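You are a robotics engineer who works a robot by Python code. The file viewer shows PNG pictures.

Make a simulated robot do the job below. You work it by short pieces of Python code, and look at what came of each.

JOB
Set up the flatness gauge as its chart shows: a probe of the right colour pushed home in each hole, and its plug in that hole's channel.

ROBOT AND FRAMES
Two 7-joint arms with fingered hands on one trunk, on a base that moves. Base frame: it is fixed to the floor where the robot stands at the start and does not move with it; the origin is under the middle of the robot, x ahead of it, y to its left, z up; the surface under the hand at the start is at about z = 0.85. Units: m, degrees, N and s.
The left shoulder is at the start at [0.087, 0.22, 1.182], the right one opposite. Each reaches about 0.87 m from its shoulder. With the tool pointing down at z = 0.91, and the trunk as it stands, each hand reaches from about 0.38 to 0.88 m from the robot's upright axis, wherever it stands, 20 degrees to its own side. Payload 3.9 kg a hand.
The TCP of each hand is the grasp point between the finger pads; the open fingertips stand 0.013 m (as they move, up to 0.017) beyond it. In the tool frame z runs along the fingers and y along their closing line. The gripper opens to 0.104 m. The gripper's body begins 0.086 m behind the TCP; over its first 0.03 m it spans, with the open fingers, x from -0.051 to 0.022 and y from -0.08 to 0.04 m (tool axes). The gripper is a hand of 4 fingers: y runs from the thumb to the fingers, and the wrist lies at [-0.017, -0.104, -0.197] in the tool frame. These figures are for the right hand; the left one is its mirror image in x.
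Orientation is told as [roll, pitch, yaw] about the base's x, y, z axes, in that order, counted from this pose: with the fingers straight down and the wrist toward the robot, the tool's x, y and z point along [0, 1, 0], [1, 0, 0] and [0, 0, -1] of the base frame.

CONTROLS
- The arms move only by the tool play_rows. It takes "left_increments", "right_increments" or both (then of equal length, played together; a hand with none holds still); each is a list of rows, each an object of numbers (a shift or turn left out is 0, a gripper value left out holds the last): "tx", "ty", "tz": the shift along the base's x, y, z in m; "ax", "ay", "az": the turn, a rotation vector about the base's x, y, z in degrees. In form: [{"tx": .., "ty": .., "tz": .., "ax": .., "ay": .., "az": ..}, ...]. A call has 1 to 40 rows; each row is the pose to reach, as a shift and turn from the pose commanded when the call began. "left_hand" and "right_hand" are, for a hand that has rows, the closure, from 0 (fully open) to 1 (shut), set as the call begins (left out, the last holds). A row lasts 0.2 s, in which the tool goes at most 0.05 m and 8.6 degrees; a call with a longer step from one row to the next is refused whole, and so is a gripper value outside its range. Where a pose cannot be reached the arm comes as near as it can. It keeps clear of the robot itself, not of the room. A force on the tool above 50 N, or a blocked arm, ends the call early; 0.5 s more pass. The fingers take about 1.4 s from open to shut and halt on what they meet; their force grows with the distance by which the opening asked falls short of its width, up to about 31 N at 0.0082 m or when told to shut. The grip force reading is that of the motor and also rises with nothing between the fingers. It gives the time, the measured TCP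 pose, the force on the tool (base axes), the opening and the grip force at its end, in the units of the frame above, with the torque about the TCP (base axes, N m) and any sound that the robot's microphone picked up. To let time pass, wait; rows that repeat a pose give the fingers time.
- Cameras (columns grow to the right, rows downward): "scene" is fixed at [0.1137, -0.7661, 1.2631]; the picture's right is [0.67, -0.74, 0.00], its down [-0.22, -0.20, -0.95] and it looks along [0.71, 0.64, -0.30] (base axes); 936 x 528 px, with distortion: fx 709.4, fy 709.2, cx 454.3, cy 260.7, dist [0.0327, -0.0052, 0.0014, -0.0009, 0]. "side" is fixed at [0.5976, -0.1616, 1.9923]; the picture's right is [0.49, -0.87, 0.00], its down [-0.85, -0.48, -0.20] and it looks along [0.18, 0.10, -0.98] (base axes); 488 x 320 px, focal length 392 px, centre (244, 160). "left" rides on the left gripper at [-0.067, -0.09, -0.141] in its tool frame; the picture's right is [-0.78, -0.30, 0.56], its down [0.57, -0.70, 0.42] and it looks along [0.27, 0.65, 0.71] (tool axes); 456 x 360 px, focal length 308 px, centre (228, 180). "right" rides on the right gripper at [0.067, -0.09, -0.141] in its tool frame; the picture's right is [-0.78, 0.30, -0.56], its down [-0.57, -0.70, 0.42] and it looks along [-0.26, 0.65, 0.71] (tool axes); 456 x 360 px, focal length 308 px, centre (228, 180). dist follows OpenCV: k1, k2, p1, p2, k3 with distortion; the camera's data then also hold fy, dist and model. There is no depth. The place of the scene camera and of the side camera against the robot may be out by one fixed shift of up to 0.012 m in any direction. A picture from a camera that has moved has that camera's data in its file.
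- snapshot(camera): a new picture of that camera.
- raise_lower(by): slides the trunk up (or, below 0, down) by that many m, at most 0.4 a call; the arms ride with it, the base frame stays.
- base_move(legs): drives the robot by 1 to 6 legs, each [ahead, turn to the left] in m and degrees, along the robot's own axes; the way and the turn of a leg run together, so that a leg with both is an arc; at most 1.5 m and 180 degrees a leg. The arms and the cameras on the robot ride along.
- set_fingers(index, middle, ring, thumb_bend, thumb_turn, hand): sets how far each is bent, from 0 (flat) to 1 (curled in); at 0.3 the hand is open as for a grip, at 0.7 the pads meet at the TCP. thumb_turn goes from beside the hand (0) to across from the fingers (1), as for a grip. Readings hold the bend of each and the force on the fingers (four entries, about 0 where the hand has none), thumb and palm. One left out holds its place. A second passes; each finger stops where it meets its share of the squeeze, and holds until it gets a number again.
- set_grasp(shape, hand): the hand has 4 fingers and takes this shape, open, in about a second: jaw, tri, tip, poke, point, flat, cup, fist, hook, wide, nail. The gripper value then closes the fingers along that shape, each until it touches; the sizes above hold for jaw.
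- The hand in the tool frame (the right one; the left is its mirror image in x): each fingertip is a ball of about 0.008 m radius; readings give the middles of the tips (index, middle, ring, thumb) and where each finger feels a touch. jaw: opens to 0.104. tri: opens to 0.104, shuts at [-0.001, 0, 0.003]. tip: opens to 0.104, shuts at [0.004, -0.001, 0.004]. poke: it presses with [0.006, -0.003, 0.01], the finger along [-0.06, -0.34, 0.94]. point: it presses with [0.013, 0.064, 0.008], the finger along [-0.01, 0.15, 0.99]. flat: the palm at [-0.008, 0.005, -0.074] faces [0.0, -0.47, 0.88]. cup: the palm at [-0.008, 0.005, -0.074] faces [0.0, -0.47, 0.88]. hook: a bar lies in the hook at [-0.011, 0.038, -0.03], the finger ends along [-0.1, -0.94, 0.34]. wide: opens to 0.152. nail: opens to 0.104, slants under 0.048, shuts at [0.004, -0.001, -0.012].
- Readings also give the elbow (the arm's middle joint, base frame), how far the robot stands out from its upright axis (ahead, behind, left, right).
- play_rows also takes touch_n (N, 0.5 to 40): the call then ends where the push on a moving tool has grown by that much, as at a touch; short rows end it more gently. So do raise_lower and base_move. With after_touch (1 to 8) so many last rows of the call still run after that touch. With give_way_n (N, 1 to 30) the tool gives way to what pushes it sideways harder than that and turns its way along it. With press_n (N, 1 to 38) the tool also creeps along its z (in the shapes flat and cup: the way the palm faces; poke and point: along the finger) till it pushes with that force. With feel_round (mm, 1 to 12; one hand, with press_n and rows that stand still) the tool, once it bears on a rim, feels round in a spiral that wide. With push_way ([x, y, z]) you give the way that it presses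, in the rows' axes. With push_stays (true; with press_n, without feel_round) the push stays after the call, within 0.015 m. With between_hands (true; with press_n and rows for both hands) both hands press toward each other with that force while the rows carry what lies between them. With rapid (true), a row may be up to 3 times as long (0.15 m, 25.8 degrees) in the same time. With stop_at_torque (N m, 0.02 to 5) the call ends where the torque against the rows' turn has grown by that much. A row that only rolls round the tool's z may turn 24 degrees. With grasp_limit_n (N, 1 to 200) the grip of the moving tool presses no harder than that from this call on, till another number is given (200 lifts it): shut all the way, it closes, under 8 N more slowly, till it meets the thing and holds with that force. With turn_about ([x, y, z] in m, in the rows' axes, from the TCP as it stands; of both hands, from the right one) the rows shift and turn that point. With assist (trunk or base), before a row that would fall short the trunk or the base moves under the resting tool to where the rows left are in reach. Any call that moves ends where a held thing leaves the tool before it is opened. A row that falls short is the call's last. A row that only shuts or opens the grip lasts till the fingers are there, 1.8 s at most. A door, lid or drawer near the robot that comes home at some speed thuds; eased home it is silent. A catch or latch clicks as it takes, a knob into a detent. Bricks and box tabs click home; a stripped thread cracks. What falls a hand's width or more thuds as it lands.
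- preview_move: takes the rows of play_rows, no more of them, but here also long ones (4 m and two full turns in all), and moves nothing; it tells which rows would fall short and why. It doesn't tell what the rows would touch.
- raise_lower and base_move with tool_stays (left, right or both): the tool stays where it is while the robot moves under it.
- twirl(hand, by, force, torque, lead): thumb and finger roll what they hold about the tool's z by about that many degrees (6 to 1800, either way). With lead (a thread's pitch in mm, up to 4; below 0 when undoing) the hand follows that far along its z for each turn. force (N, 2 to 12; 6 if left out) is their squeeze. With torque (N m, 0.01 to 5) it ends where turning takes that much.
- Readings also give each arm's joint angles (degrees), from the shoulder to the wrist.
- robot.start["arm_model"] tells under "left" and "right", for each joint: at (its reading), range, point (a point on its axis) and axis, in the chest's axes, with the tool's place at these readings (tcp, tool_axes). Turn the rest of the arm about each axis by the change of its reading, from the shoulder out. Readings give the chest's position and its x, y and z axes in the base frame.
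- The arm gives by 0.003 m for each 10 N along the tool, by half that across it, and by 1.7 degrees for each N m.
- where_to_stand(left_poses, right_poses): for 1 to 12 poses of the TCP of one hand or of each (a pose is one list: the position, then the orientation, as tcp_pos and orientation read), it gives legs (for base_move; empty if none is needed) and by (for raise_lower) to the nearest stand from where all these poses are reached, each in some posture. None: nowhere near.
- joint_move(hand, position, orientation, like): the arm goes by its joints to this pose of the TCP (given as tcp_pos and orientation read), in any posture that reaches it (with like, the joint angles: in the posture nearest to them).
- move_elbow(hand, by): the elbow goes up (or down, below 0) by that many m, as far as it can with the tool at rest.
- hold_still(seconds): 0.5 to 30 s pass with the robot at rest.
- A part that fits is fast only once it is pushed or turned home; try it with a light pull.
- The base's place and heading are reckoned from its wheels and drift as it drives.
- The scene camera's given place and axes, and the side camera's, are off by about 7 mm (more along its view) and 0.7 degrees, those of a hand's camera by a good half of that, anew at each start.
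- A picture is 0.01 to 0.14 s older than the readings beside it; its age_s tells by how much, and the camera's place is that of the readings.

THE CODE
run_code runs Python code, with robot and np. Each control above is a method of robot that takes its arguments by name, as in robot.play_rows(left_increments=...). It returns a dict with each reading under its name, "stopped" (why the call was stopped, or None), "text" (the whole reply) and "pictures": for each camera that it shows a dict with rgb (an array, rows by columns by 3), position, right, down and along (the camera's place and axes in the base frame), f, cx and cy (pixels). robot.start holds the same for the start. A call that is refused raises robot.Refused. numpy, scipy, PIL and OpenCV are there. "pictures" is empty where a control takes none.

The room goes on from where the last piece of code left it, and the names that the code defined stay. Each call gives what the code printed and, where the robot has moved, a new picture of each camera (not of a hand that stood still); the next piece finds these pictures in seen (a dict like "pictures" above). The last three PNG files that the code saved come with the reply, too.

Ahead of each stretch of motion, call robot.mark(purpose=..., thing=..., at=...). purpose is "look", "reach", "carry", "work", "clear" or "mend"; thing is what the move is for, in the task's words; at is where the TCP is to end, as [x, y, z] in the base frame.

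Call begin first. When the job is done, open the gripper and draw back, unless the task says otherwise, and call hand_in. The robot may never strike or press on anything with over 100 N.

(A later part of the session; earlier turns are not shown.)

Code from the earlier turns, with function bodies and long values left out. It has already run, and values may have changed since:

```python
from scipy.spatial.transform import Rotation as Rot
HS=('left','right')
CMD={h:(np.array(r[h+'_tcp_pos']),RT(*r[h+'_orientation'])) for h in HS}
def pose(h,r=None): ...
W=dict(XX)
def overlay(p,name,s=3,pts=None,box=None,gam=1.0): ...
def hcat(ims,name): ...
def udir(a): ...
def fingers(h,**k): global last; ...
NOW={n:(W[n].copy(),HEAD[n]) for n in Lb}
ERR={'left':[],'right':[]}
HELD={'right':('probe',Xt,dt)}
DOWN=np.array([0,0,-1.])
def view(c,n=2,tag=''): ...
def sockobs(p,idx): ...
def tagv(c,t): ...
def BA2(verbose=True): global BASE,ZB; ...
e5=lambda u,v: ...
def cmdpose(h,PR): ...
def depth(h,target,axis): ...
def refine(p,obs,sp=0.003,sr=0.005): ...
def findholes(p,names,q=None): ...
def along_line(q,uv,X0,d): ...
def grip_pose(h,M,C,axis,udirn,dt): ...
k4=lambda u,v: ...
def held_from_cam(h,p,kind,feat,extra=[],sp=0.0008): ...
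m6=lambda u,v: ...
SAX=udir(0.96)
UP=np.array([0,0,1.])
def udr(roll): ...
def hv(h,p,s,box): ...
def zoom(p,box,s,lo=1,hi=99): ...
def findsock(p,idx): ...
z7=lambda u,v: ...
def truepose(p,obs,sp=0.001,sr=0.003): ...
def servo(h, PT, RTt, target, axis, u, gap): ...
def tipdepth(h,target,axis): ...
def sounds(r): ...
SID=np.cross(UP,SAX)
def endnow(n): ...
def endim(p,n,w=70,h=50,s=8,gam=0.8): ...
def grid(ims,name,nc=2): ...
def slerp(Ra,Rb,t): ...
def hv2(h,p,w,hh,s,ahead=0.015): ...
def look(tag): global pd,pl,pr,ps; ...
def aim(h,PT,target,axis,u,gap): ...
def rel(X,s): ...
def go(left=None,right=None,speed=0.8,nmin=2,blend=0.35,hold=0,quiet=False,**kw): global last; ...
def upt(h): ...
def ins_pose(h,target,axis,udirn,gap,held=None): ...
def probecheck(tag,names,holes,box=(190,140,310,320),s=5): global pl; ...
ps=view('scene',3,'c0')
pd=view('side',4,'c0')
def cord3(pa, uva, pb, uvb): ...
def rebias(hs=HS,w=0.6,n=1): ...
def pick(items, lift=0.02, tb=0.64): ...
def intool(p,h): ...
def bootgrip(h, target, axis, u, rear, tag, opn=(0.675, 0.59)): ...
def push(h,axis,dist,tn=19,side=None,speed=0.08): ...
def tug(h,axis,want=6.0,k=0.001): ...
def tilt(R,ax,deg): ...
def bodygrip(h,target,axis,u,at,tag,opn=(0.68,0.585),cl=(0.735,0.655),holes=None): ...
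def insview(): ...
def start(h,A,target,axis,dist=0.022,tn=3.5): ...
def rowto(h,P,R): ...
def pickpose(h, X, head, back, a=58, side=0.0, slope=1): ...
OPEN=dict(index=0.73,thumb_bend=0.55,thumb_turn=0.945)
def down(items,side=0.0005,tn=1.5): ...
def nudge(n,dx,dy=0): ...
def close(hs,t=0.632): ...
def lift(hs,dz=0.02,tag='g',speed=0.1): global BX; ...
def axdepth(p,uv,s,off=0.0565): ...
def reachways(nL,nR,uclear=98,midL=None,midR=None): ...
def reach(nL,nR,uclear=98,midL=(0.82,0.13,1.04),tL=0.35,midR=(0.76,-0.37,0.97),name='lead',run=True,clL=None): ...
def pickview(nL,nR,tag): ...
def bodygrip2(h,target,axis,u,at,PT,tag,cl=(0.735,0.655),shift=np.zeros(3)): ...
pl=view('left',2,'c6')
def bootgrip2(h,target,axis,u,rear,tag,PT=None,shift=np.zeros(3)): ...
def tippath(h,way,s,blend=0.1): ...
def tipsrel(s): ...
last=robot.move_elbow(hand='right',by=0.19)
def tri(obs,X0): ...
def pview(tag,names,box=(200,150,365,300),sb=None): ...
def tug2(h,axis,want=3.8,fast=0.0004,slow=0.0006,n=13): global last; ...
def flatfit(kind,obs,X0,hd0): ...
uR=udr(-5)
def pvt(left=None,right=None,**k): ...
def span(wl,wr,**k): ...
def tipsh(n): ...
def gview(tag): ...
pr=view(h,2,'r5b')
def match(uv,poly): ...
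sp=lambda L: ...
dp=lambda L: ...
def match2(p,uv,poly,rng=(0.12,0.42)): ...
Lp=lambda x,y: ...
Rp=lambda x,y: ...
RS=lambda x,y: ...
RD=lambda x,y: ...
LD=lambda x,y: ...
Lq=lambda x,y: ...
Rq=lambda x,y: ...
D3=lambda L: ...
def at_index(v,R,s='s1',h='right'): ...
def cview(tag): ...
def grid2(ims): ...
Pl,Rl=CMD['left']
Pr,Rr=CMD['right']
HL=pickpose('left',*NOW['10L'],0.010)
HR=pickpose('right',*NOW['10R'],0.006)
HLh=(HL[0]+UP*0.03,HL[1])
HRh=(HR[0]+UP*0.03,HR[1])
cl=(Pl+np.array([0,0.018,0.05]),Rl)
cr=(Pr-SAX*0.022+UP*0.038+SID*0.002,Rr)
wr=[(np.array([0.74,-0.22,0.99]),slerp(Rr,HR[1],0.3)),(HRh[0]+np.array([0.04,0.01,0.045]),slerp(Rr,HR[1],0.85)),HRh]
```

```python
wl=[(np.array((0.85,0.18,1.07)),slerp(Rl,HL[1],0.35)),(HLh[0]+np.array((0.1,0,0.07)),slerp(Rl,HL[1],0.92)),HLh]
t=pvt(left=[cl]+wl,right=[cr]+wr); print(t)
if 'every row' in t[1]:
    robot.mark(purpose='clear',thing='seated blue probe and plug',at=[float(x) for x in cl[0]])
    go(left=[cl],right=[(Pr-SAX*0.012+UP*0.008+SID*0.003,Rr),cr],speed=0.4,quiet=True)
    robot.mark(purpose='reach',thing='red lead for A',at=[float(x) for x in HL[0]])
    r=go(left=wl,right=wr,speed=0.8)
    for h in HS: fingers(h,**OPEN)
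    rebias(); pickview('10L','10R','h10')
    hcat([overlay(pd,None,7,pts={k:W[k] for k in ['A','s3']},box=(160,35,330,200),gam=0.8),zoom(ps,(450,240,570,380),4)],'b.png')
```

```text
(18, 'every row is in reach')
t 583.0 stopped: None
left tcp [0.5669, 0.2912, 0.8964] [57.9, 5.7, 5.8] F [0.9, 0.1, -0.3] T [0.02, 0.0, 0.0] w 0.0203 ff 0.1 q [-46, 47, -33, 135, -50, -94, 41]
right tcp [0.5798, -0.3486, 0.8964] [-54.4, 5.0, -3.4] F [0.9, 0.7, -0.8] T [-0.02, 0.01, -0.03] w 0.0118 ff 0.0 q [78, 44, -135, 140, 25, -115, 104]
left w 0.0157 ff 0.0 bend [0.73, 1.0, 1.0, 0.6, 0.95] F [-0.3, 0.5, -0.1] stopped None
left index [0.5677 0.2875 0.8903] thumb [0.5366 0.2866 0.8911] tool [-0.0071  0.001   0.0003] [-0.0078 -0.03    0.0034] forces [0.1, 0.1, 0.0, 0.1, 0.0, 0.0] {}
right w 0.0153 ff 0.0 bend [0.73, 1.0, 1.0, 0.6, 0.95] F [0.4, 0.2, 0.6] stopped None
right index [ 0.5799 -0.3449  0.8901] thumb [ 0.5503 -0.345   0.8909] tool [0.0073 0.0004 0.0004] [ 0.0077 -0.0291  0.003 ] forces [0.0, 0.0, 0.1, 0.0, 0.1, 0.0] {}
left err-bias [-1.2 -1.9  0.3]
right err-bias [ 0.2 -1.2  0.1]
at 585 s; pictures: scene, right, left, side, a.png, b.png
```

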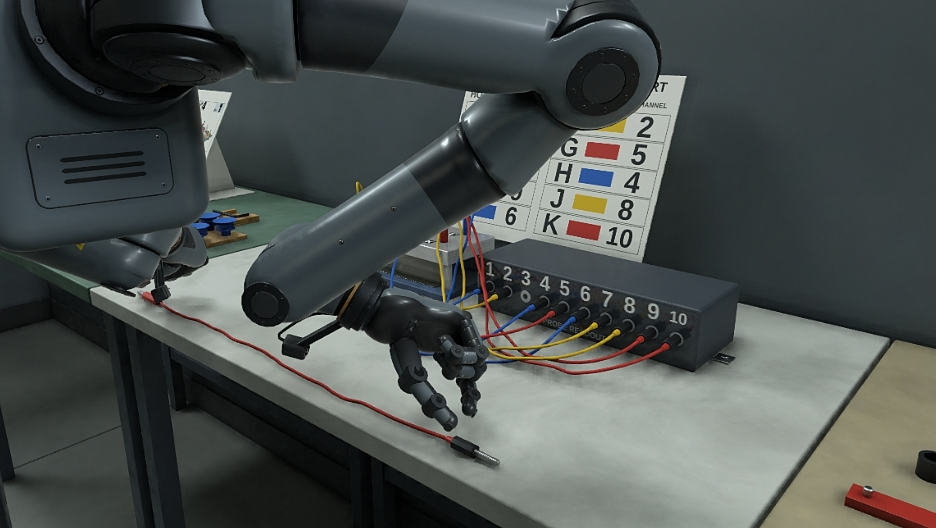

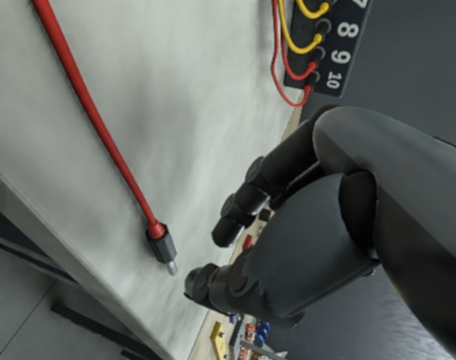

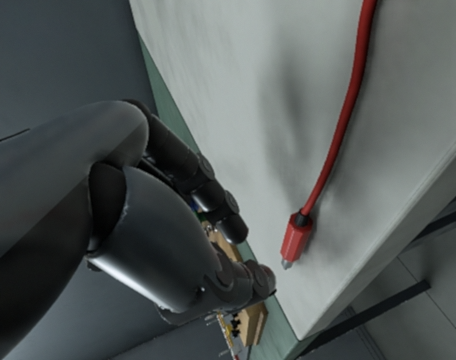

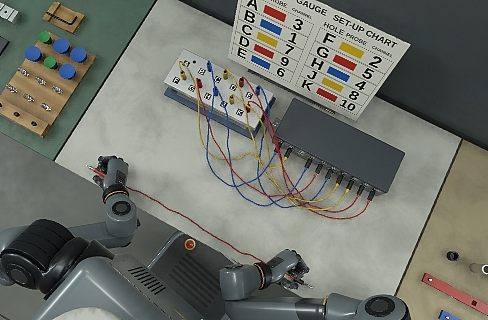

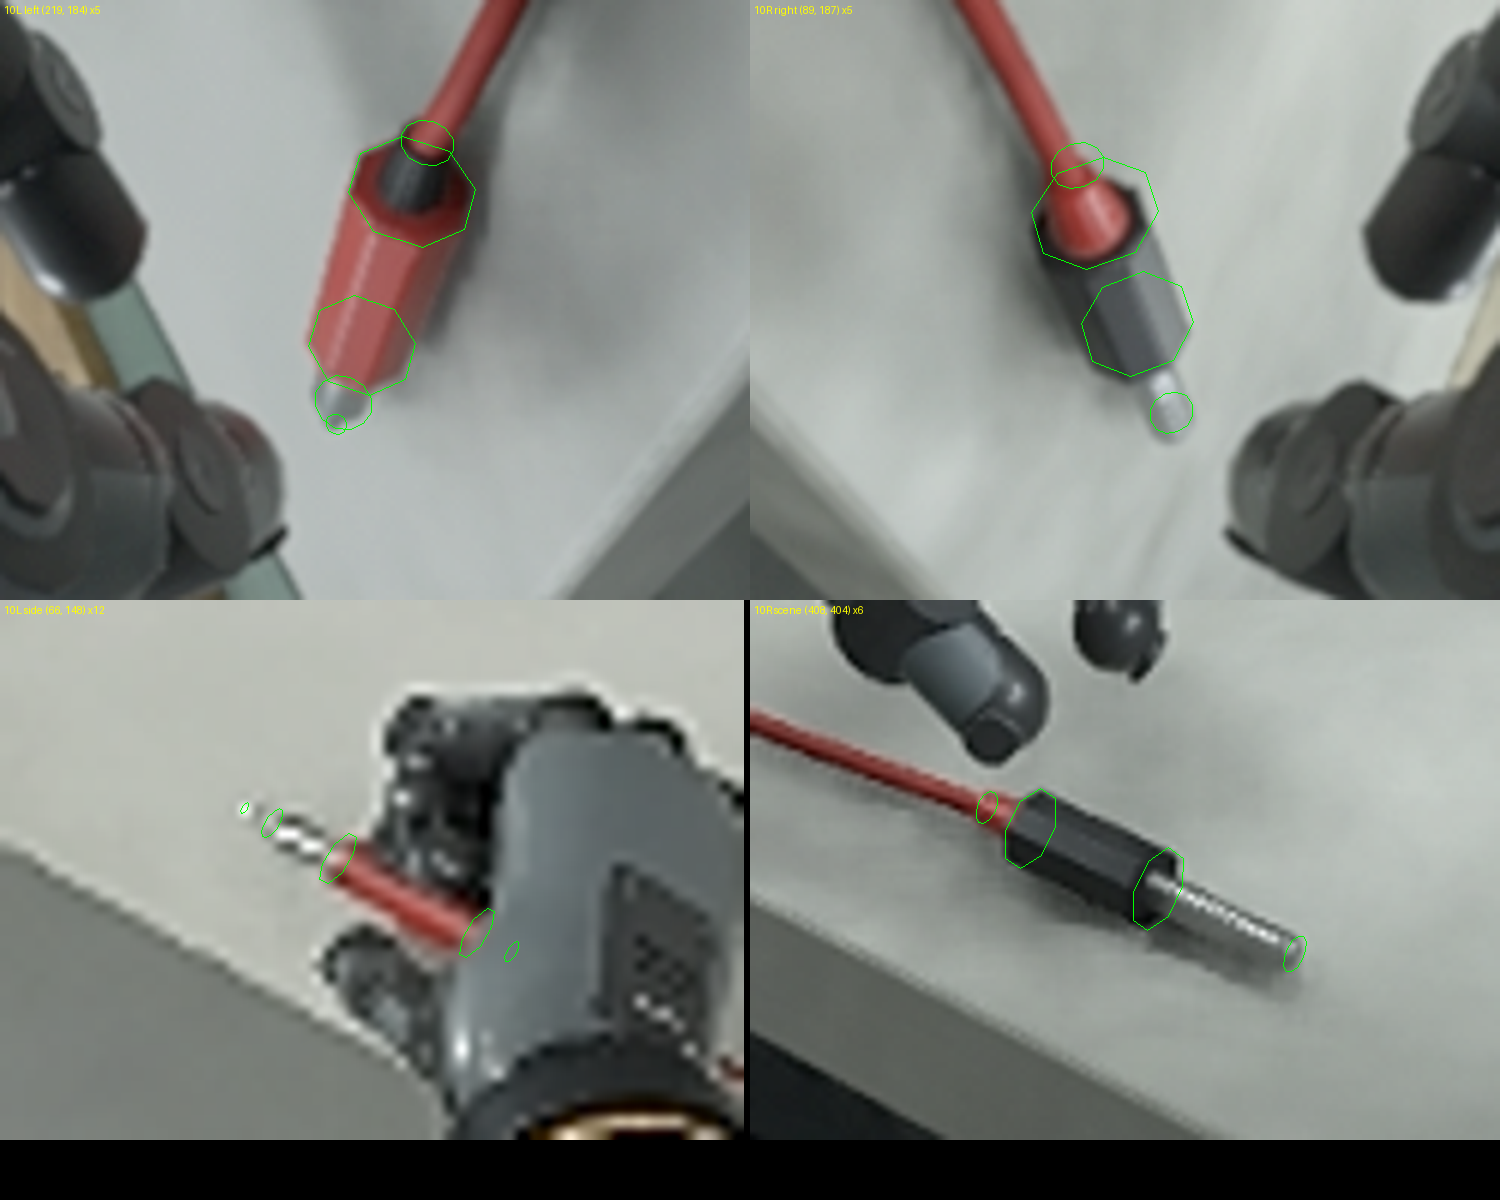

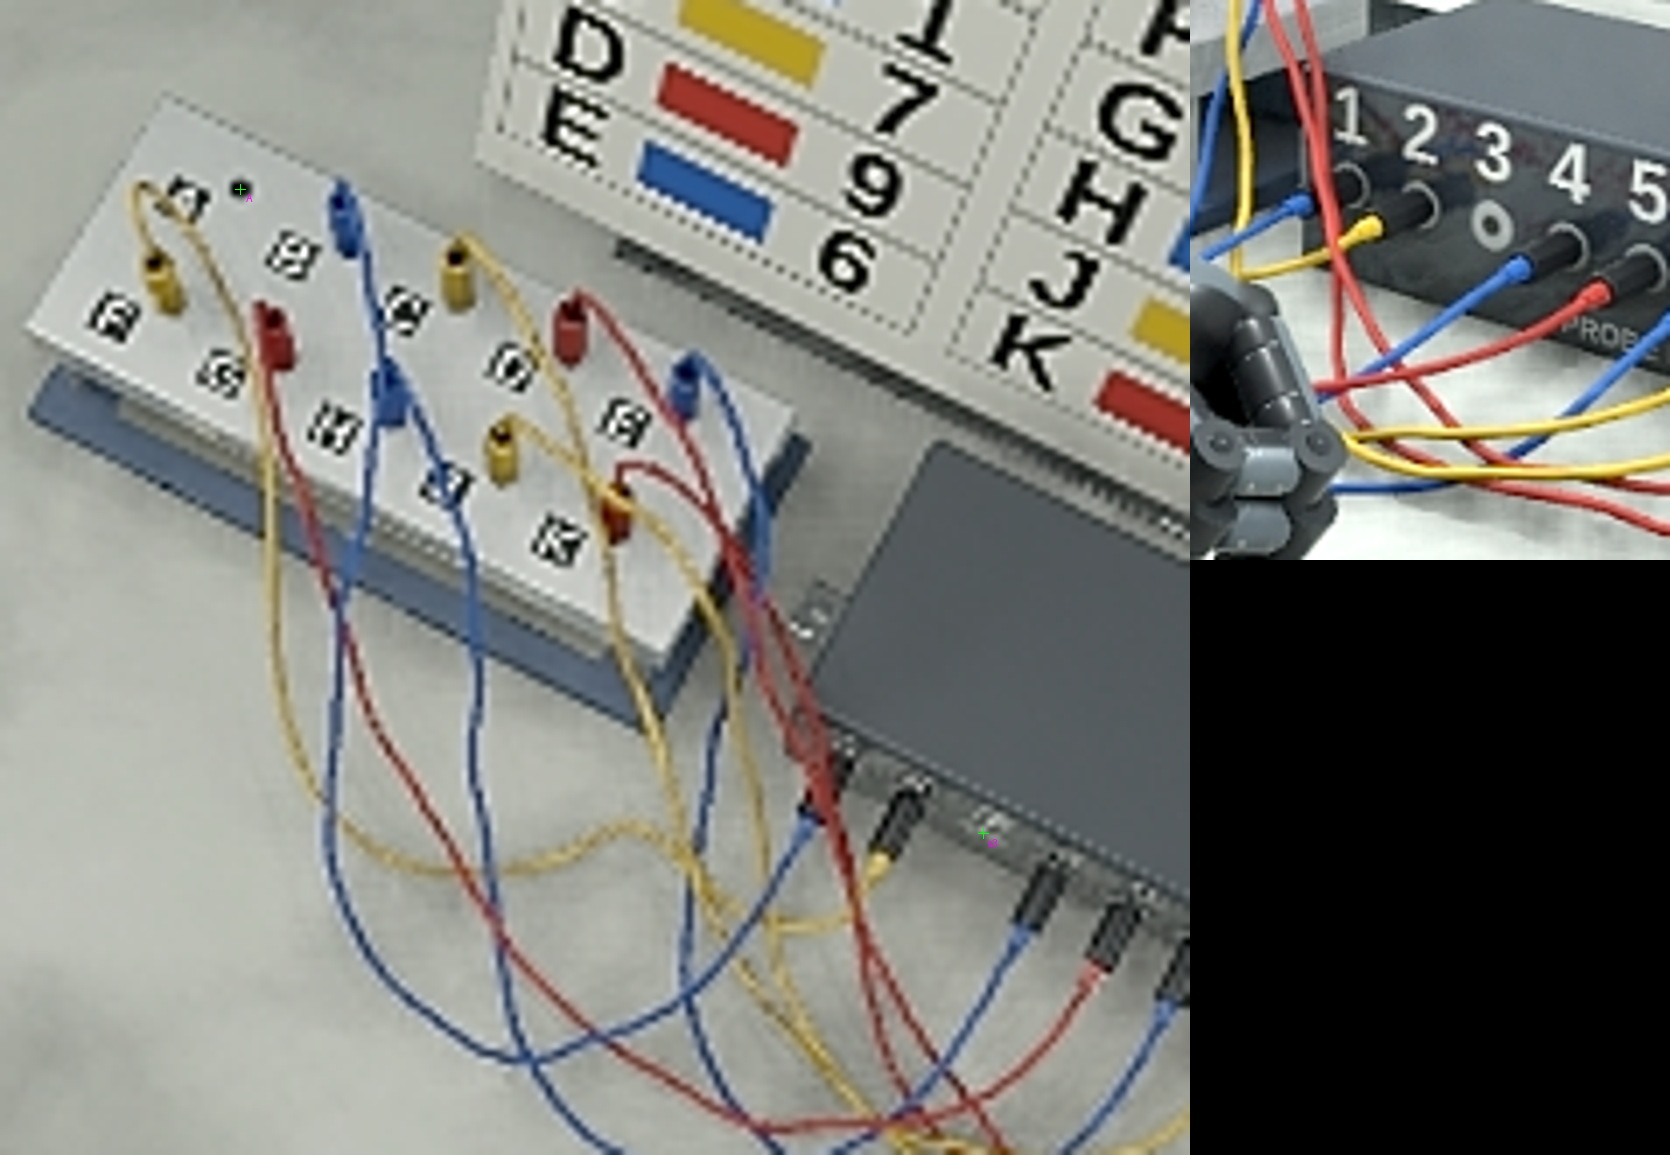

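```python
nudge('10R',-0.0006)
for h in HS:
    P,R=pose(h); print(h,np.round(np.degrees(Rot.from_matrix(R@CMD[h][1].T).as_rotvec()),1),last[h+'_joints'] if h+'_joints' in last else [k for k in last if 'joint' in k])
print(pvt(left=[pickpose('left',*NOW['10L'],0.010,side=0.0005)],right=[pickpose('right',*NOW['10R'],0.006,side=0.0005)]))
print([j['range'] for j in robot.start['arm_model']['right']['joints']] if 'joints' in robot.start['arm_model']['right'] else robot.start['arm_model']['right'].keys())
```

```text
left [-0.4  0.6 -0.2] ['left_joint angles', 'right_joint angles']
right [ 3.8 -0.3 -0.3] ['left_joint angles', 'right_joint angles']
(2, 'every row is in reach')
dict_keys(['at', 'range', 'point', 'axis', 'slides', 'tcp', 'tool_axes'])
at 585 s; pictures: scene, side
```

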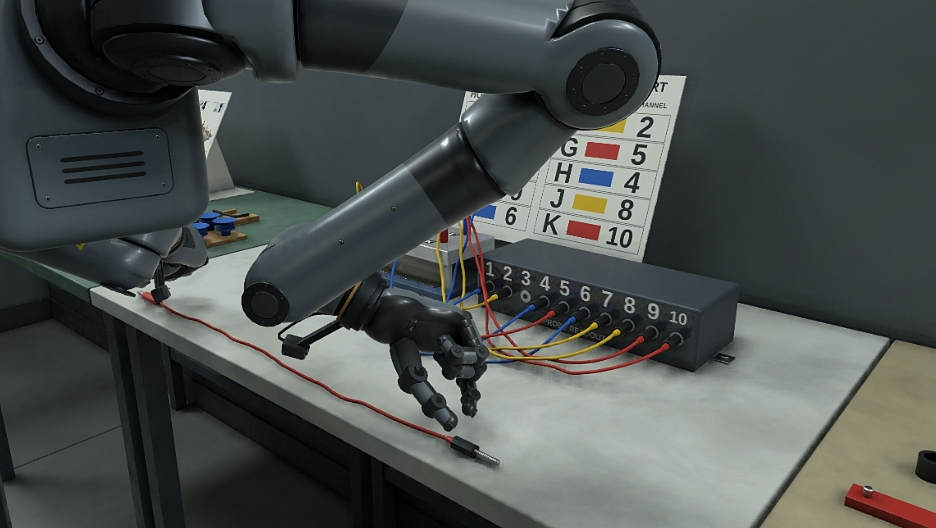

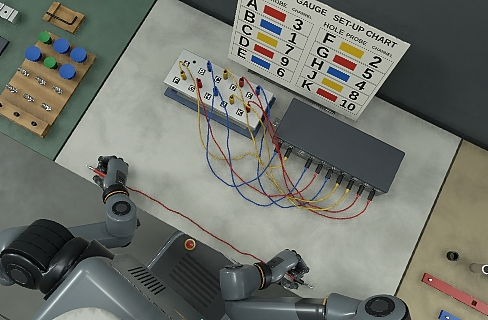

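```python
print(robot.start['arm_model']['right']['range']); print(last['right_joint angles'])
print(np.round(np.array(ERR['right'][-16:])[:,3:],1))
```

```text
[[-66.0, 170.0], [-23.0, 147.0], [-147.0, 147.0], [2.0, 144.0], [-164.0, 164.0], [-115.0, 115.0], [-172.0, 172.0]]
[78.1, 43.8, -134.9, 139.9, 25.1, -115.3, 104.4]
[[-0.1  1.6 -0.7]
 [-0.2  2.1 -0.8]
 [ 2.1 -0.1 -0.6]
 [ 1.9  0.  -0.5]
 [ 2.2 -0.1 -0.6]
 [ 0.4  2.  -0.5]
 [ 0.4  2.  -0.5]
 [-0.   2.5 -0.4]
 [ 0.1  2.4 -0.4]
 [-0.4  2.3 -0.4]
 [-0.2  2.1 -0.3]
 [-0.2  2.1 -0.3]
 [-0.3  3.1 -0.2]
 [-0.2  3.8  0. ]
 [-0.1  3.5 -0.2]
 [ 3.8 -0.3 -0.3]]
at 585 s; pictures: none, as the robot has not moved
```

```python
CMD['right']=(CMD['right'][0],Rot.from_rotvec(np.radians([1.7,0,0])).as_matrix()@CMD['right'][1])
t=pvt(left=[pickpose('left',*NOW['10L'],0.010,side=0.0005)],right=[pickpose('right',*NOW['10R'],0.006,side=0.0005)]); print(t)
if 'every row' in t[1]:
    T=down({'left':('10L',0.010),'right':('10R',0.006)})
    pickview('10L','10R','d10')
```

```text
(2, 'every row is in reach')
t 587.0 stopped: stopped in row 4 (left hand): the force on the tool changed by as much as was asked; the commanded pose now lies on the row's line, as far along as the tool got
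left tcp [0.5696, 0.2945, 0.8642] [57.9, 5.7, 5.8] F [0.3, 0.6, 0.0] T [0.02, 0.0, 0.0] w 0.0172 ff 0.0 q [-44, 46, -34, 128, -50, -92, 44]
dz [ 0.  0. -2.] [0.1, 0.0, 0.1, 0.0, 0.4, 0.0]
left touch world [None, None, None, [0.5352, 0.2932, 0.8505]]
left index [0.5705 0.2903 0.8586] thumb [0.5392 0.2901 0.8588] tool [-0.007   0.001  -0.0007] [-0.0078 -0.03    0.0034] forces [0.1, 0.0, 0.1, 0.0, 0.4, 0.0] {'left_touch': [None, None, None, [-0.0133, -0.0328, 0.0109]]}
t 588.4 stopped: stopped in row 4 (right hand): the force on the tool changed by as much as was asked; the commanded pose now lies on the row's line, as far along as the tool got
right tcp [0.5809, -0.3478, 0.8647] [-56.0, 5.0, -3.6] F [-0.2, -0.2, 0.5] T [0.0, 0.03, 0.01] w 0.0157 ff 0.4 q [74, 39, -135, 133, 25, -115, 105]
dz [ 0.   0.  -1.5] [0.0, 0.0, 0.1, 0.0, 0.2, 0.0]
right touch world []
right index [ 0.581  -0.344   0.8584] thumb [ 0.5503 -0.3441  0.8586] tool [0.0073 0.0004 0.0004] [ 0.0083 -0.0301  0.0034] forces [0.0, 0.0, 0.1, 0.0, 0.2, 0.0] {}
at 588 s; pictures: scene, right, left, side, a.png
```

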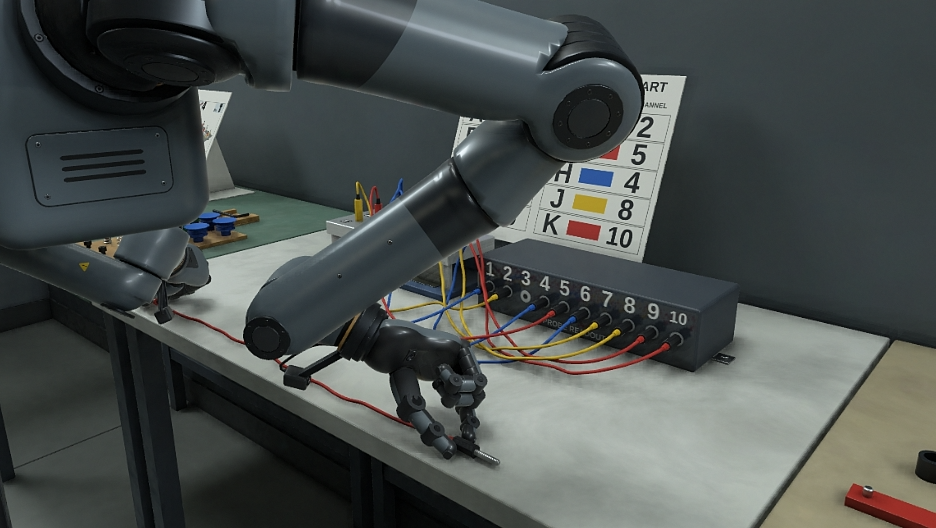

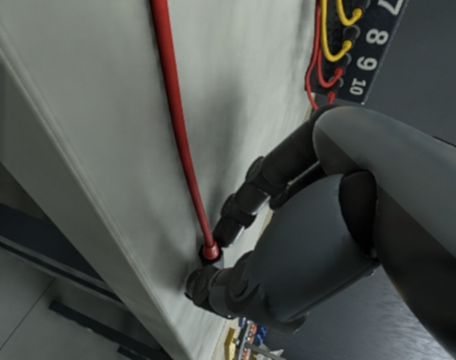

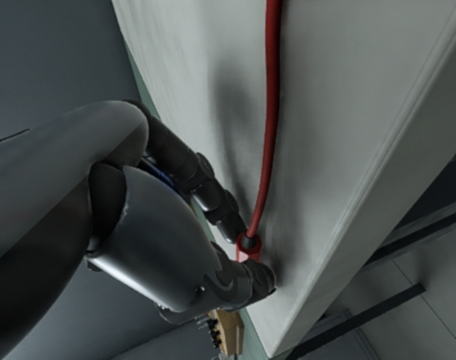

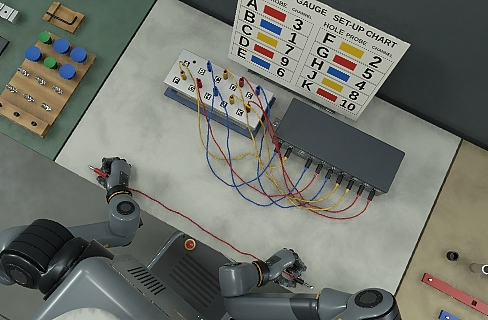

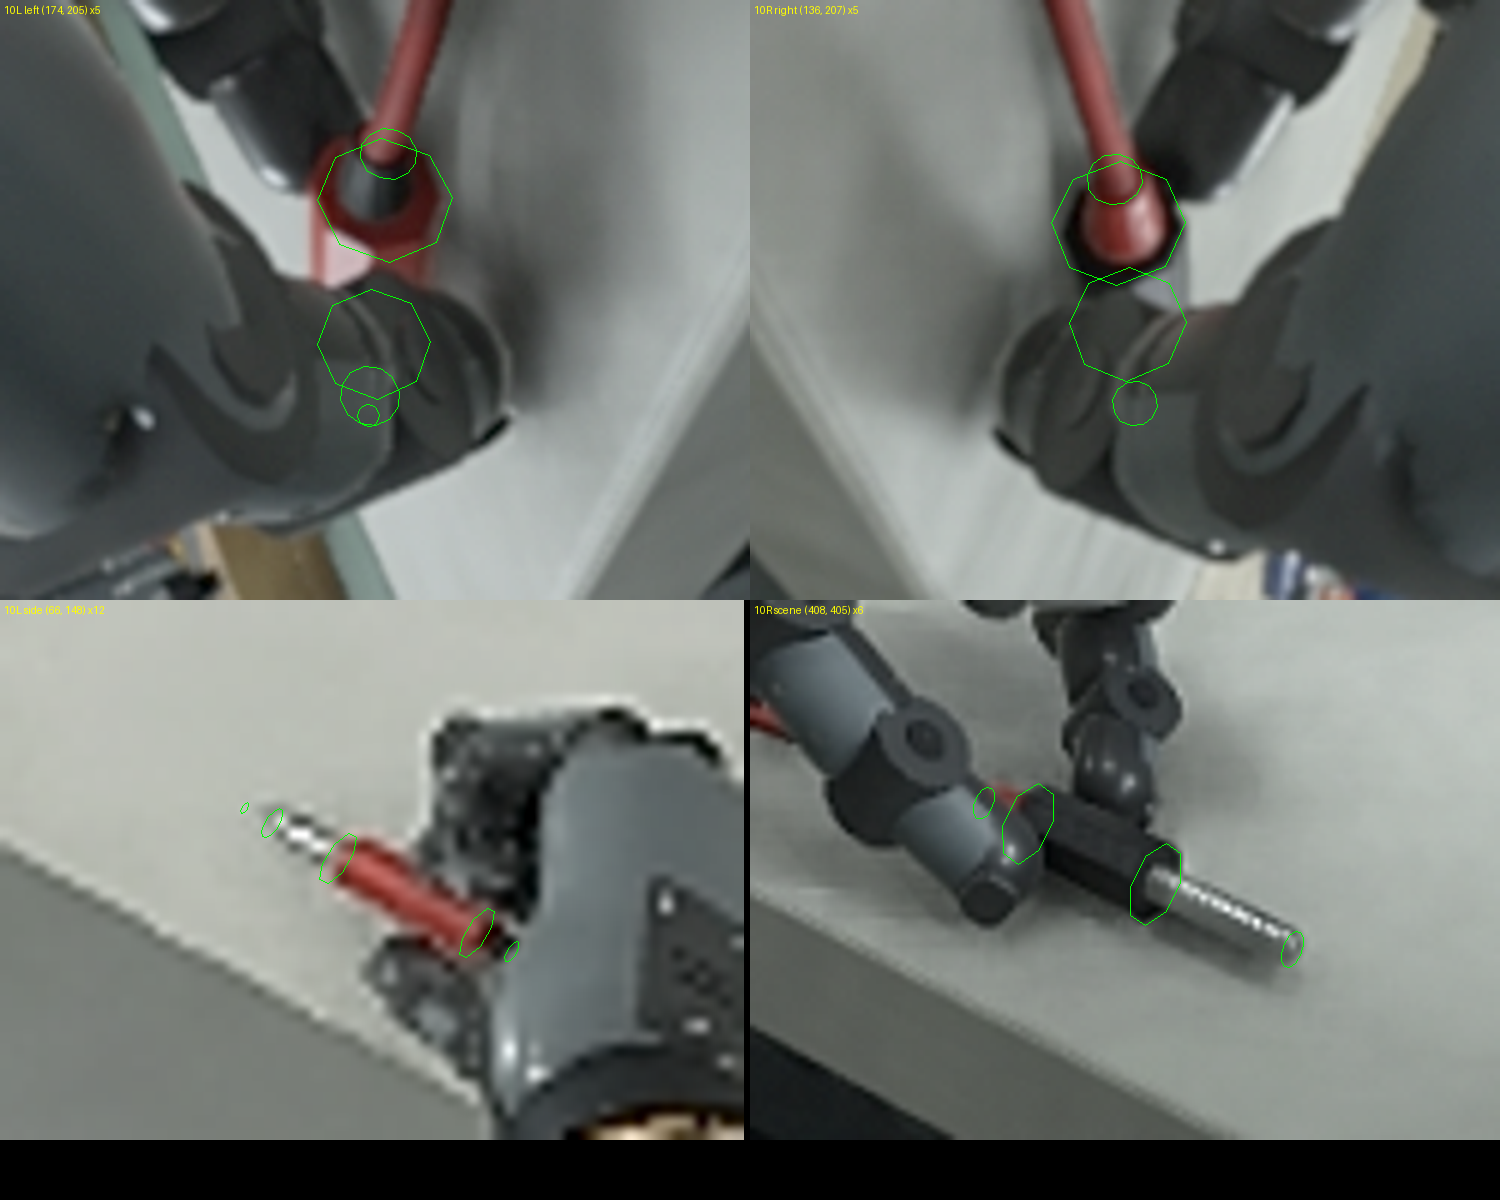

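```python
close(HS)
```

```text
left w 0.0094 ff 15.1 bend [0.72, 1.0, 1.0, 0.62, 0.97] F [-0.6, -1.7, 2.6] stopped None
left index [0.5735 0.2913 0.8585] thumb [0.5493 0.2901 0.8596] tool [-0.0067  0.0055  0.0009] [-0.0072 -0.0187  0.0027] forces [17.4, 0.0, 0.0, 0.0, 12.6, 0.1] {'left_touch': [[-0.0083, 0.0016, 0.0046], None, None, [-0.008, -0.0141, 0.0025]]}
left pinch centre [-0.0069 -0.0066  0.0018] line [ 0.0206  0.997  -0.0742] contacts [([-1.6, -3.9, 3.7], 42), ([-0.8, 4.6, -0.2], 11)]
left touch world [[0.5691, 0.2932, 0.8556], None, None, [0.5539, 0.29, 0.8585]]
right w 0.0091 ff 14.9 bend [0.72, 1.0, 1.0, 0.61, 0.96] F [-0.3, -0.3, 5.3] stopped None
right index [ 0.5859 -0.3453  0.8584] thumb [ 0.562  -0.3443  0.8591] tool [0.0069 0.0053 0.0021] [ 0.0077 -0.0186  0.0032] forces [16.0, 0.0, 0.0, 0.0, 13.4, 0.1] {'right_touch': [[0.0091, 0.001, 0.0042], None, None, [0.0077, -0.0143, 0.003]]}
right pinch centre [ 0.0073 -0.0066  0.0027] line [-0.0334  0.9984 -0.046 ] contacts [([2.2, -4.3, 2.1], 32), ([0.0, 4.3, -0.2], 2)]
right touch world [[0.5814, -0.3455, 0.8558], None, None, [0.5663, -0.3444, 0.8589]]
at 591 s; pictures: scene, right, left, side
```

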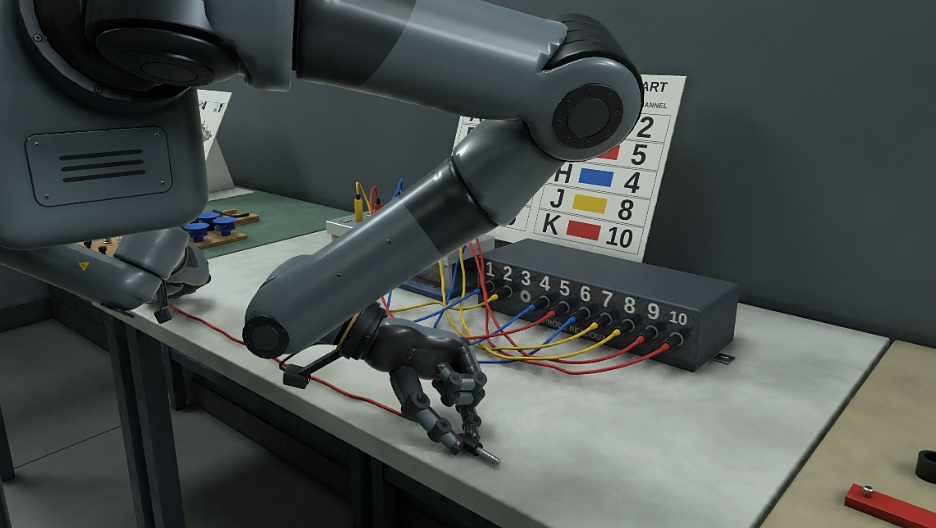

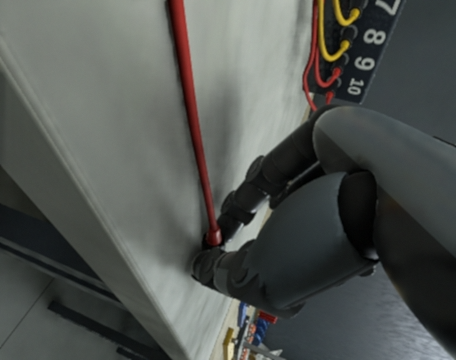

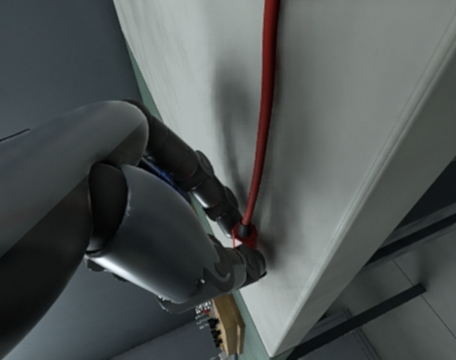

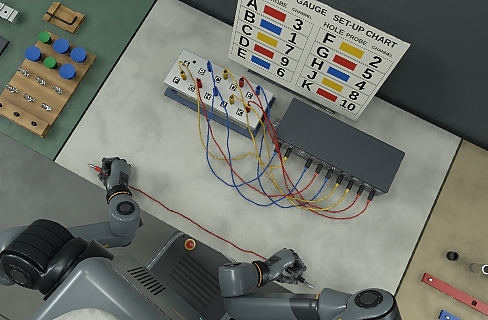

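```python
robot.mark(purpose='carry',thing='red lead to hole A and channel 3',at=[float(x) for x in W['A']+UP*0.05])
lift(HS,tag='g10')
```

```text
t 592.1 stopped: None
left tcp [0.5676, 0.2909, 0.8837] [57.9, 5.7, 5.9] F [0.3, -0.3, 0.0] T [-0.01, 0.01, 0.03] w 0.0092 ff 12.0 q [-45, 46, -34, 132, -50, -94, 42]
right tcp [0.5795, -0.3456, 0.8839] [-55.9, 5.0, -3.7] F [-0.3, 0.4, -0.9] T [-0.02, 0.0, -0.04] w 0.0092 ff 12.4 q [78, 40, -136, 137, 28, -115, 106]
left pinch centre [-0.0069 -0.0062  0.0026] line [ 0.0239  0.9996 -0.0119] contacts [([-1.2, -5.3, 0.4], 12), ([-0.7, 5.9, 0.4], 9)]
[12.0, 0.0, 0.0, 0.0, 11.3, 0.0] [0.71, 1.0, 1.0, 0.62, 0.97]
right pinch centre [ 0.0082 -0.0069  0.002 ] line [-0.1019  0.9948  0.0082] contacts [([2.4, -4.3, -0.1], 23), ([-0.8, 5.5, 0.5], 5)]
[12.4, 0.0, 0.0, 0.0, 12.7, 0.0] [0.71, 1.0, 1.0, 0.61, 0.95]
left err-bias [-1.   1.9 -0.5]
right err-bias [ 0.  -0.  -0.8]
{'rs': (447, 408, 527, 458), 'rd': (287, 263, 327, 298), 'ld': (74, 147, 114, 182), 'ls': (110, 258, 190, 308)}
at 592 s; pictures: scene, right, left, side, a.png, b.png
```

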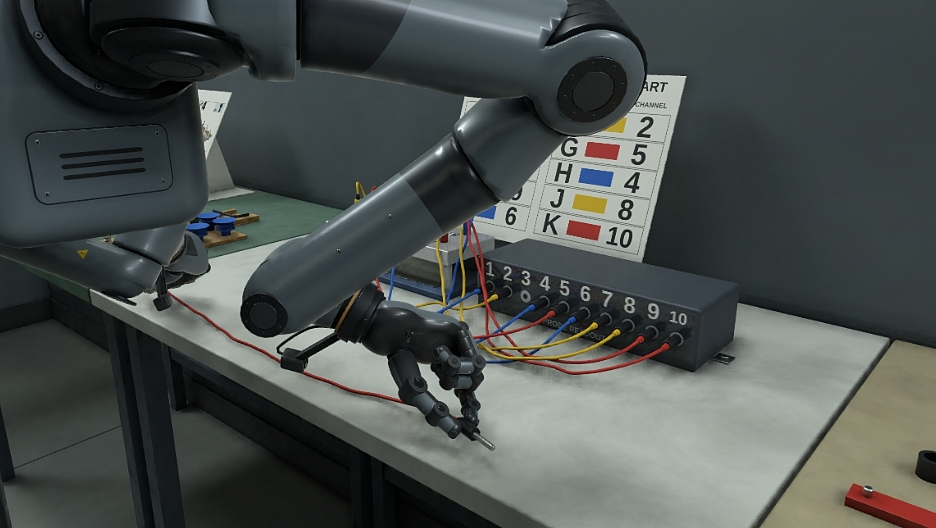

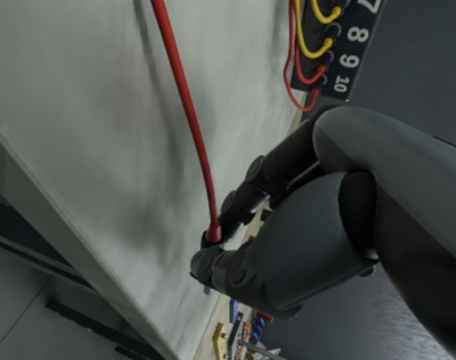

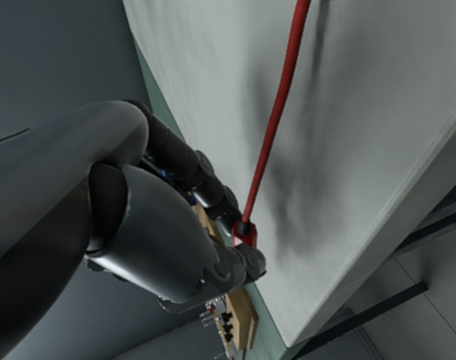

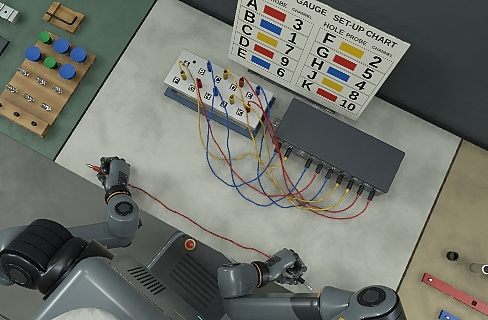

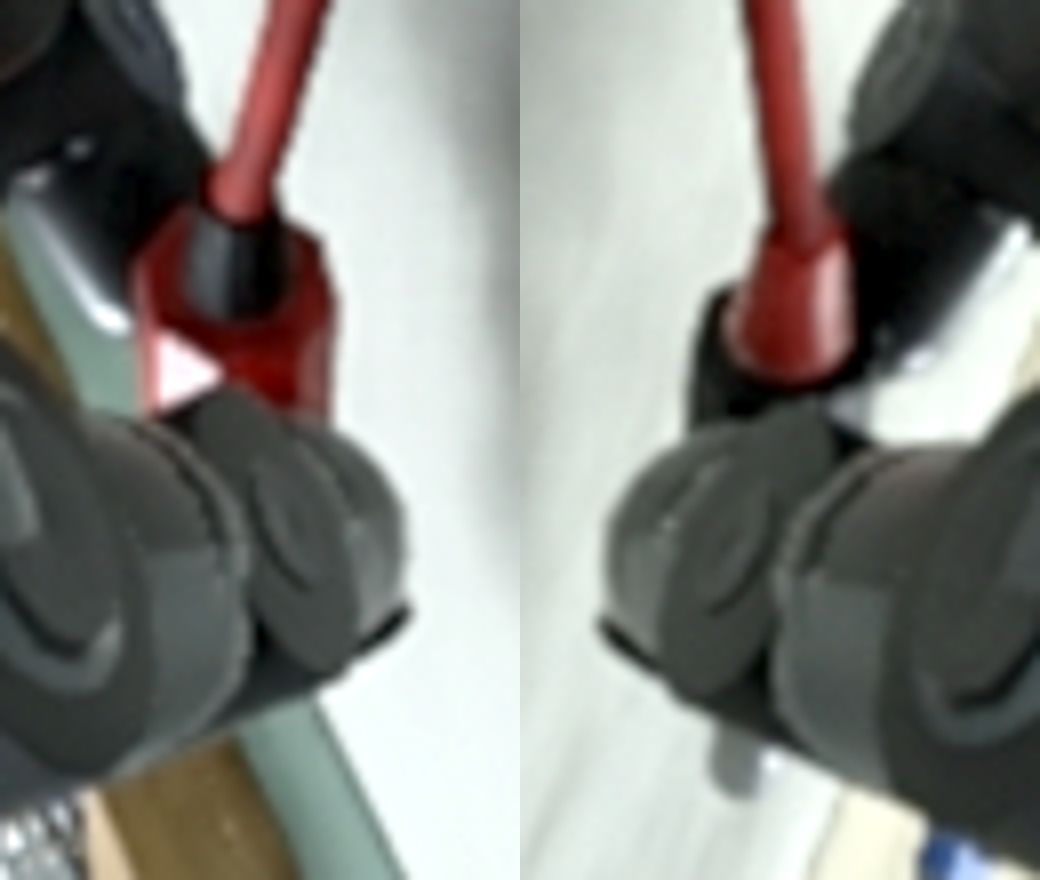

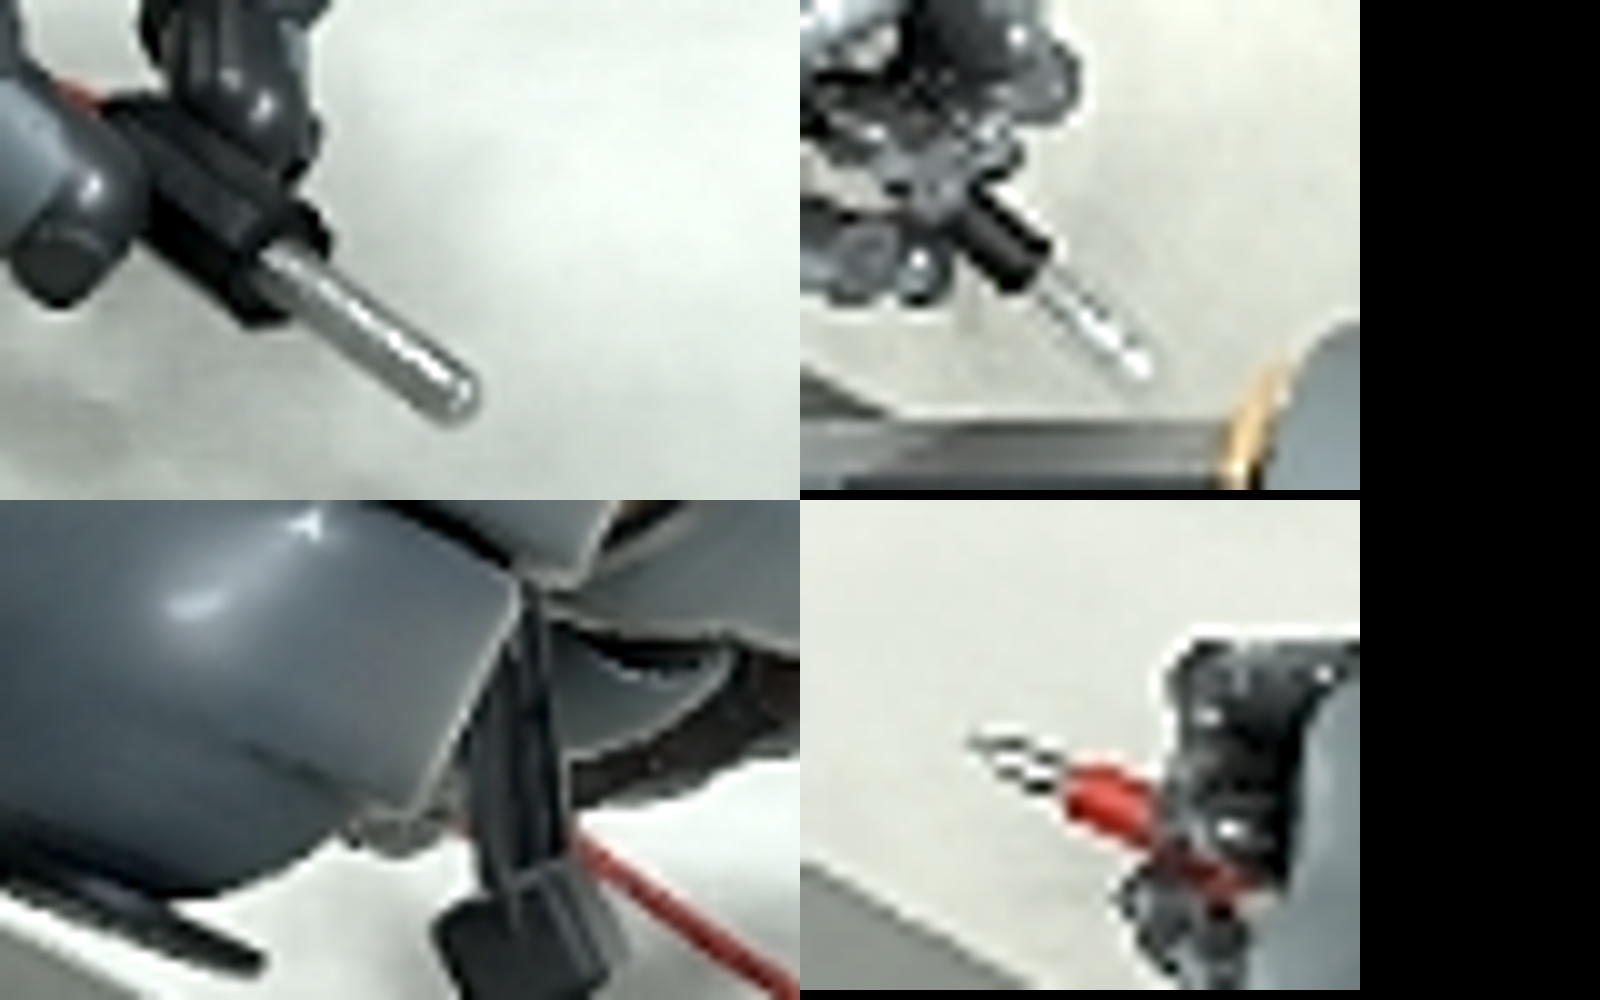

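```python
held_from_cam('left',pl,'probe',[('rear',Lp(234,292),0.8),('boot',Lp(240,208),1.0)],extra=[(intool(pd,'left'),'tip',LD(968,735),0.5),(intool(pd,'left'),'front',LD(1075,785),0.5)],sp=0.0015)
held_from_cam('right',pr,'plug',[('rear',Rp(786,340),1.0),('boot',Rp(803,245),1.0),('tip',Rp(737,770),0.6)],extra=[(intool(ps,'right'),'tip',RS(464,404),0.6),(intool(ps,'right'),'front',RS(281,265),0.7),(intool(pd,'right'),'tip',RD(1150,374),0.6),(intool(pd,'right'),'front',RD(1030,268),0.6)],sp=0.0015)
print(HELD); insview()
uL=udir(98)
TL=cmdpose('left',ins_pose('left',W['A'],DOWN,uL,0.011)); TR=cmdpose('right',ins_pose('right',W['s3'],SAX,uR,0.009))
for nm,(P,R) in (('L',TL),('R',TR)): print(nm,P,np.round(R,2))
```

```text
probe [-0.0033 -0.0052  0.01  ] [0.5409 0.04   0.8401] [ 0.3 -0.2 -0.3  0.2 -0.5 -0.4  0.5  0.4 -0.1  0.1  0.1]
pinch along -8.2 off [ 0.9  0.1 -0.6] tilt 57.2
plug [ 0.006  -0.0073  0.0096] [-0.5172 -0.1309  0.8458] [ 0.5  0.  -0.1 -0.1  0.  -0.3 -0.1 -0.3 -0.1  0.5 -0.3  0.2  0.5  1.2 -0.6  0.1 -0.3]
pinch along -7.6 off [-1.9  0.1 -1.1] tilt 58.6
{'right': ('plug', array([ 0.006 , -0.0073,  0.0096]), array([-0.5172, -0.1309,  0.8458])), 'left': ('probe', array([-0.0033, -0.0052,  0.01  ]), array([0.5409, 0.04  , 0.8401]))}
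L [0.9695 0.2218 1.0023] [[-0.14  0.99  0.04]
 [ 0.83  0.14 -0.54]
 [-0.54 -0.04 -0.84]]
R [ 0.8068 -0.1864  0.9035] [[-0.51 -0.15  0.84]
 [-0.15  0.99  0.08]
 [-0.84 -0.09 -0.53]]
at 592 s; pictures: a.png, b.png
```

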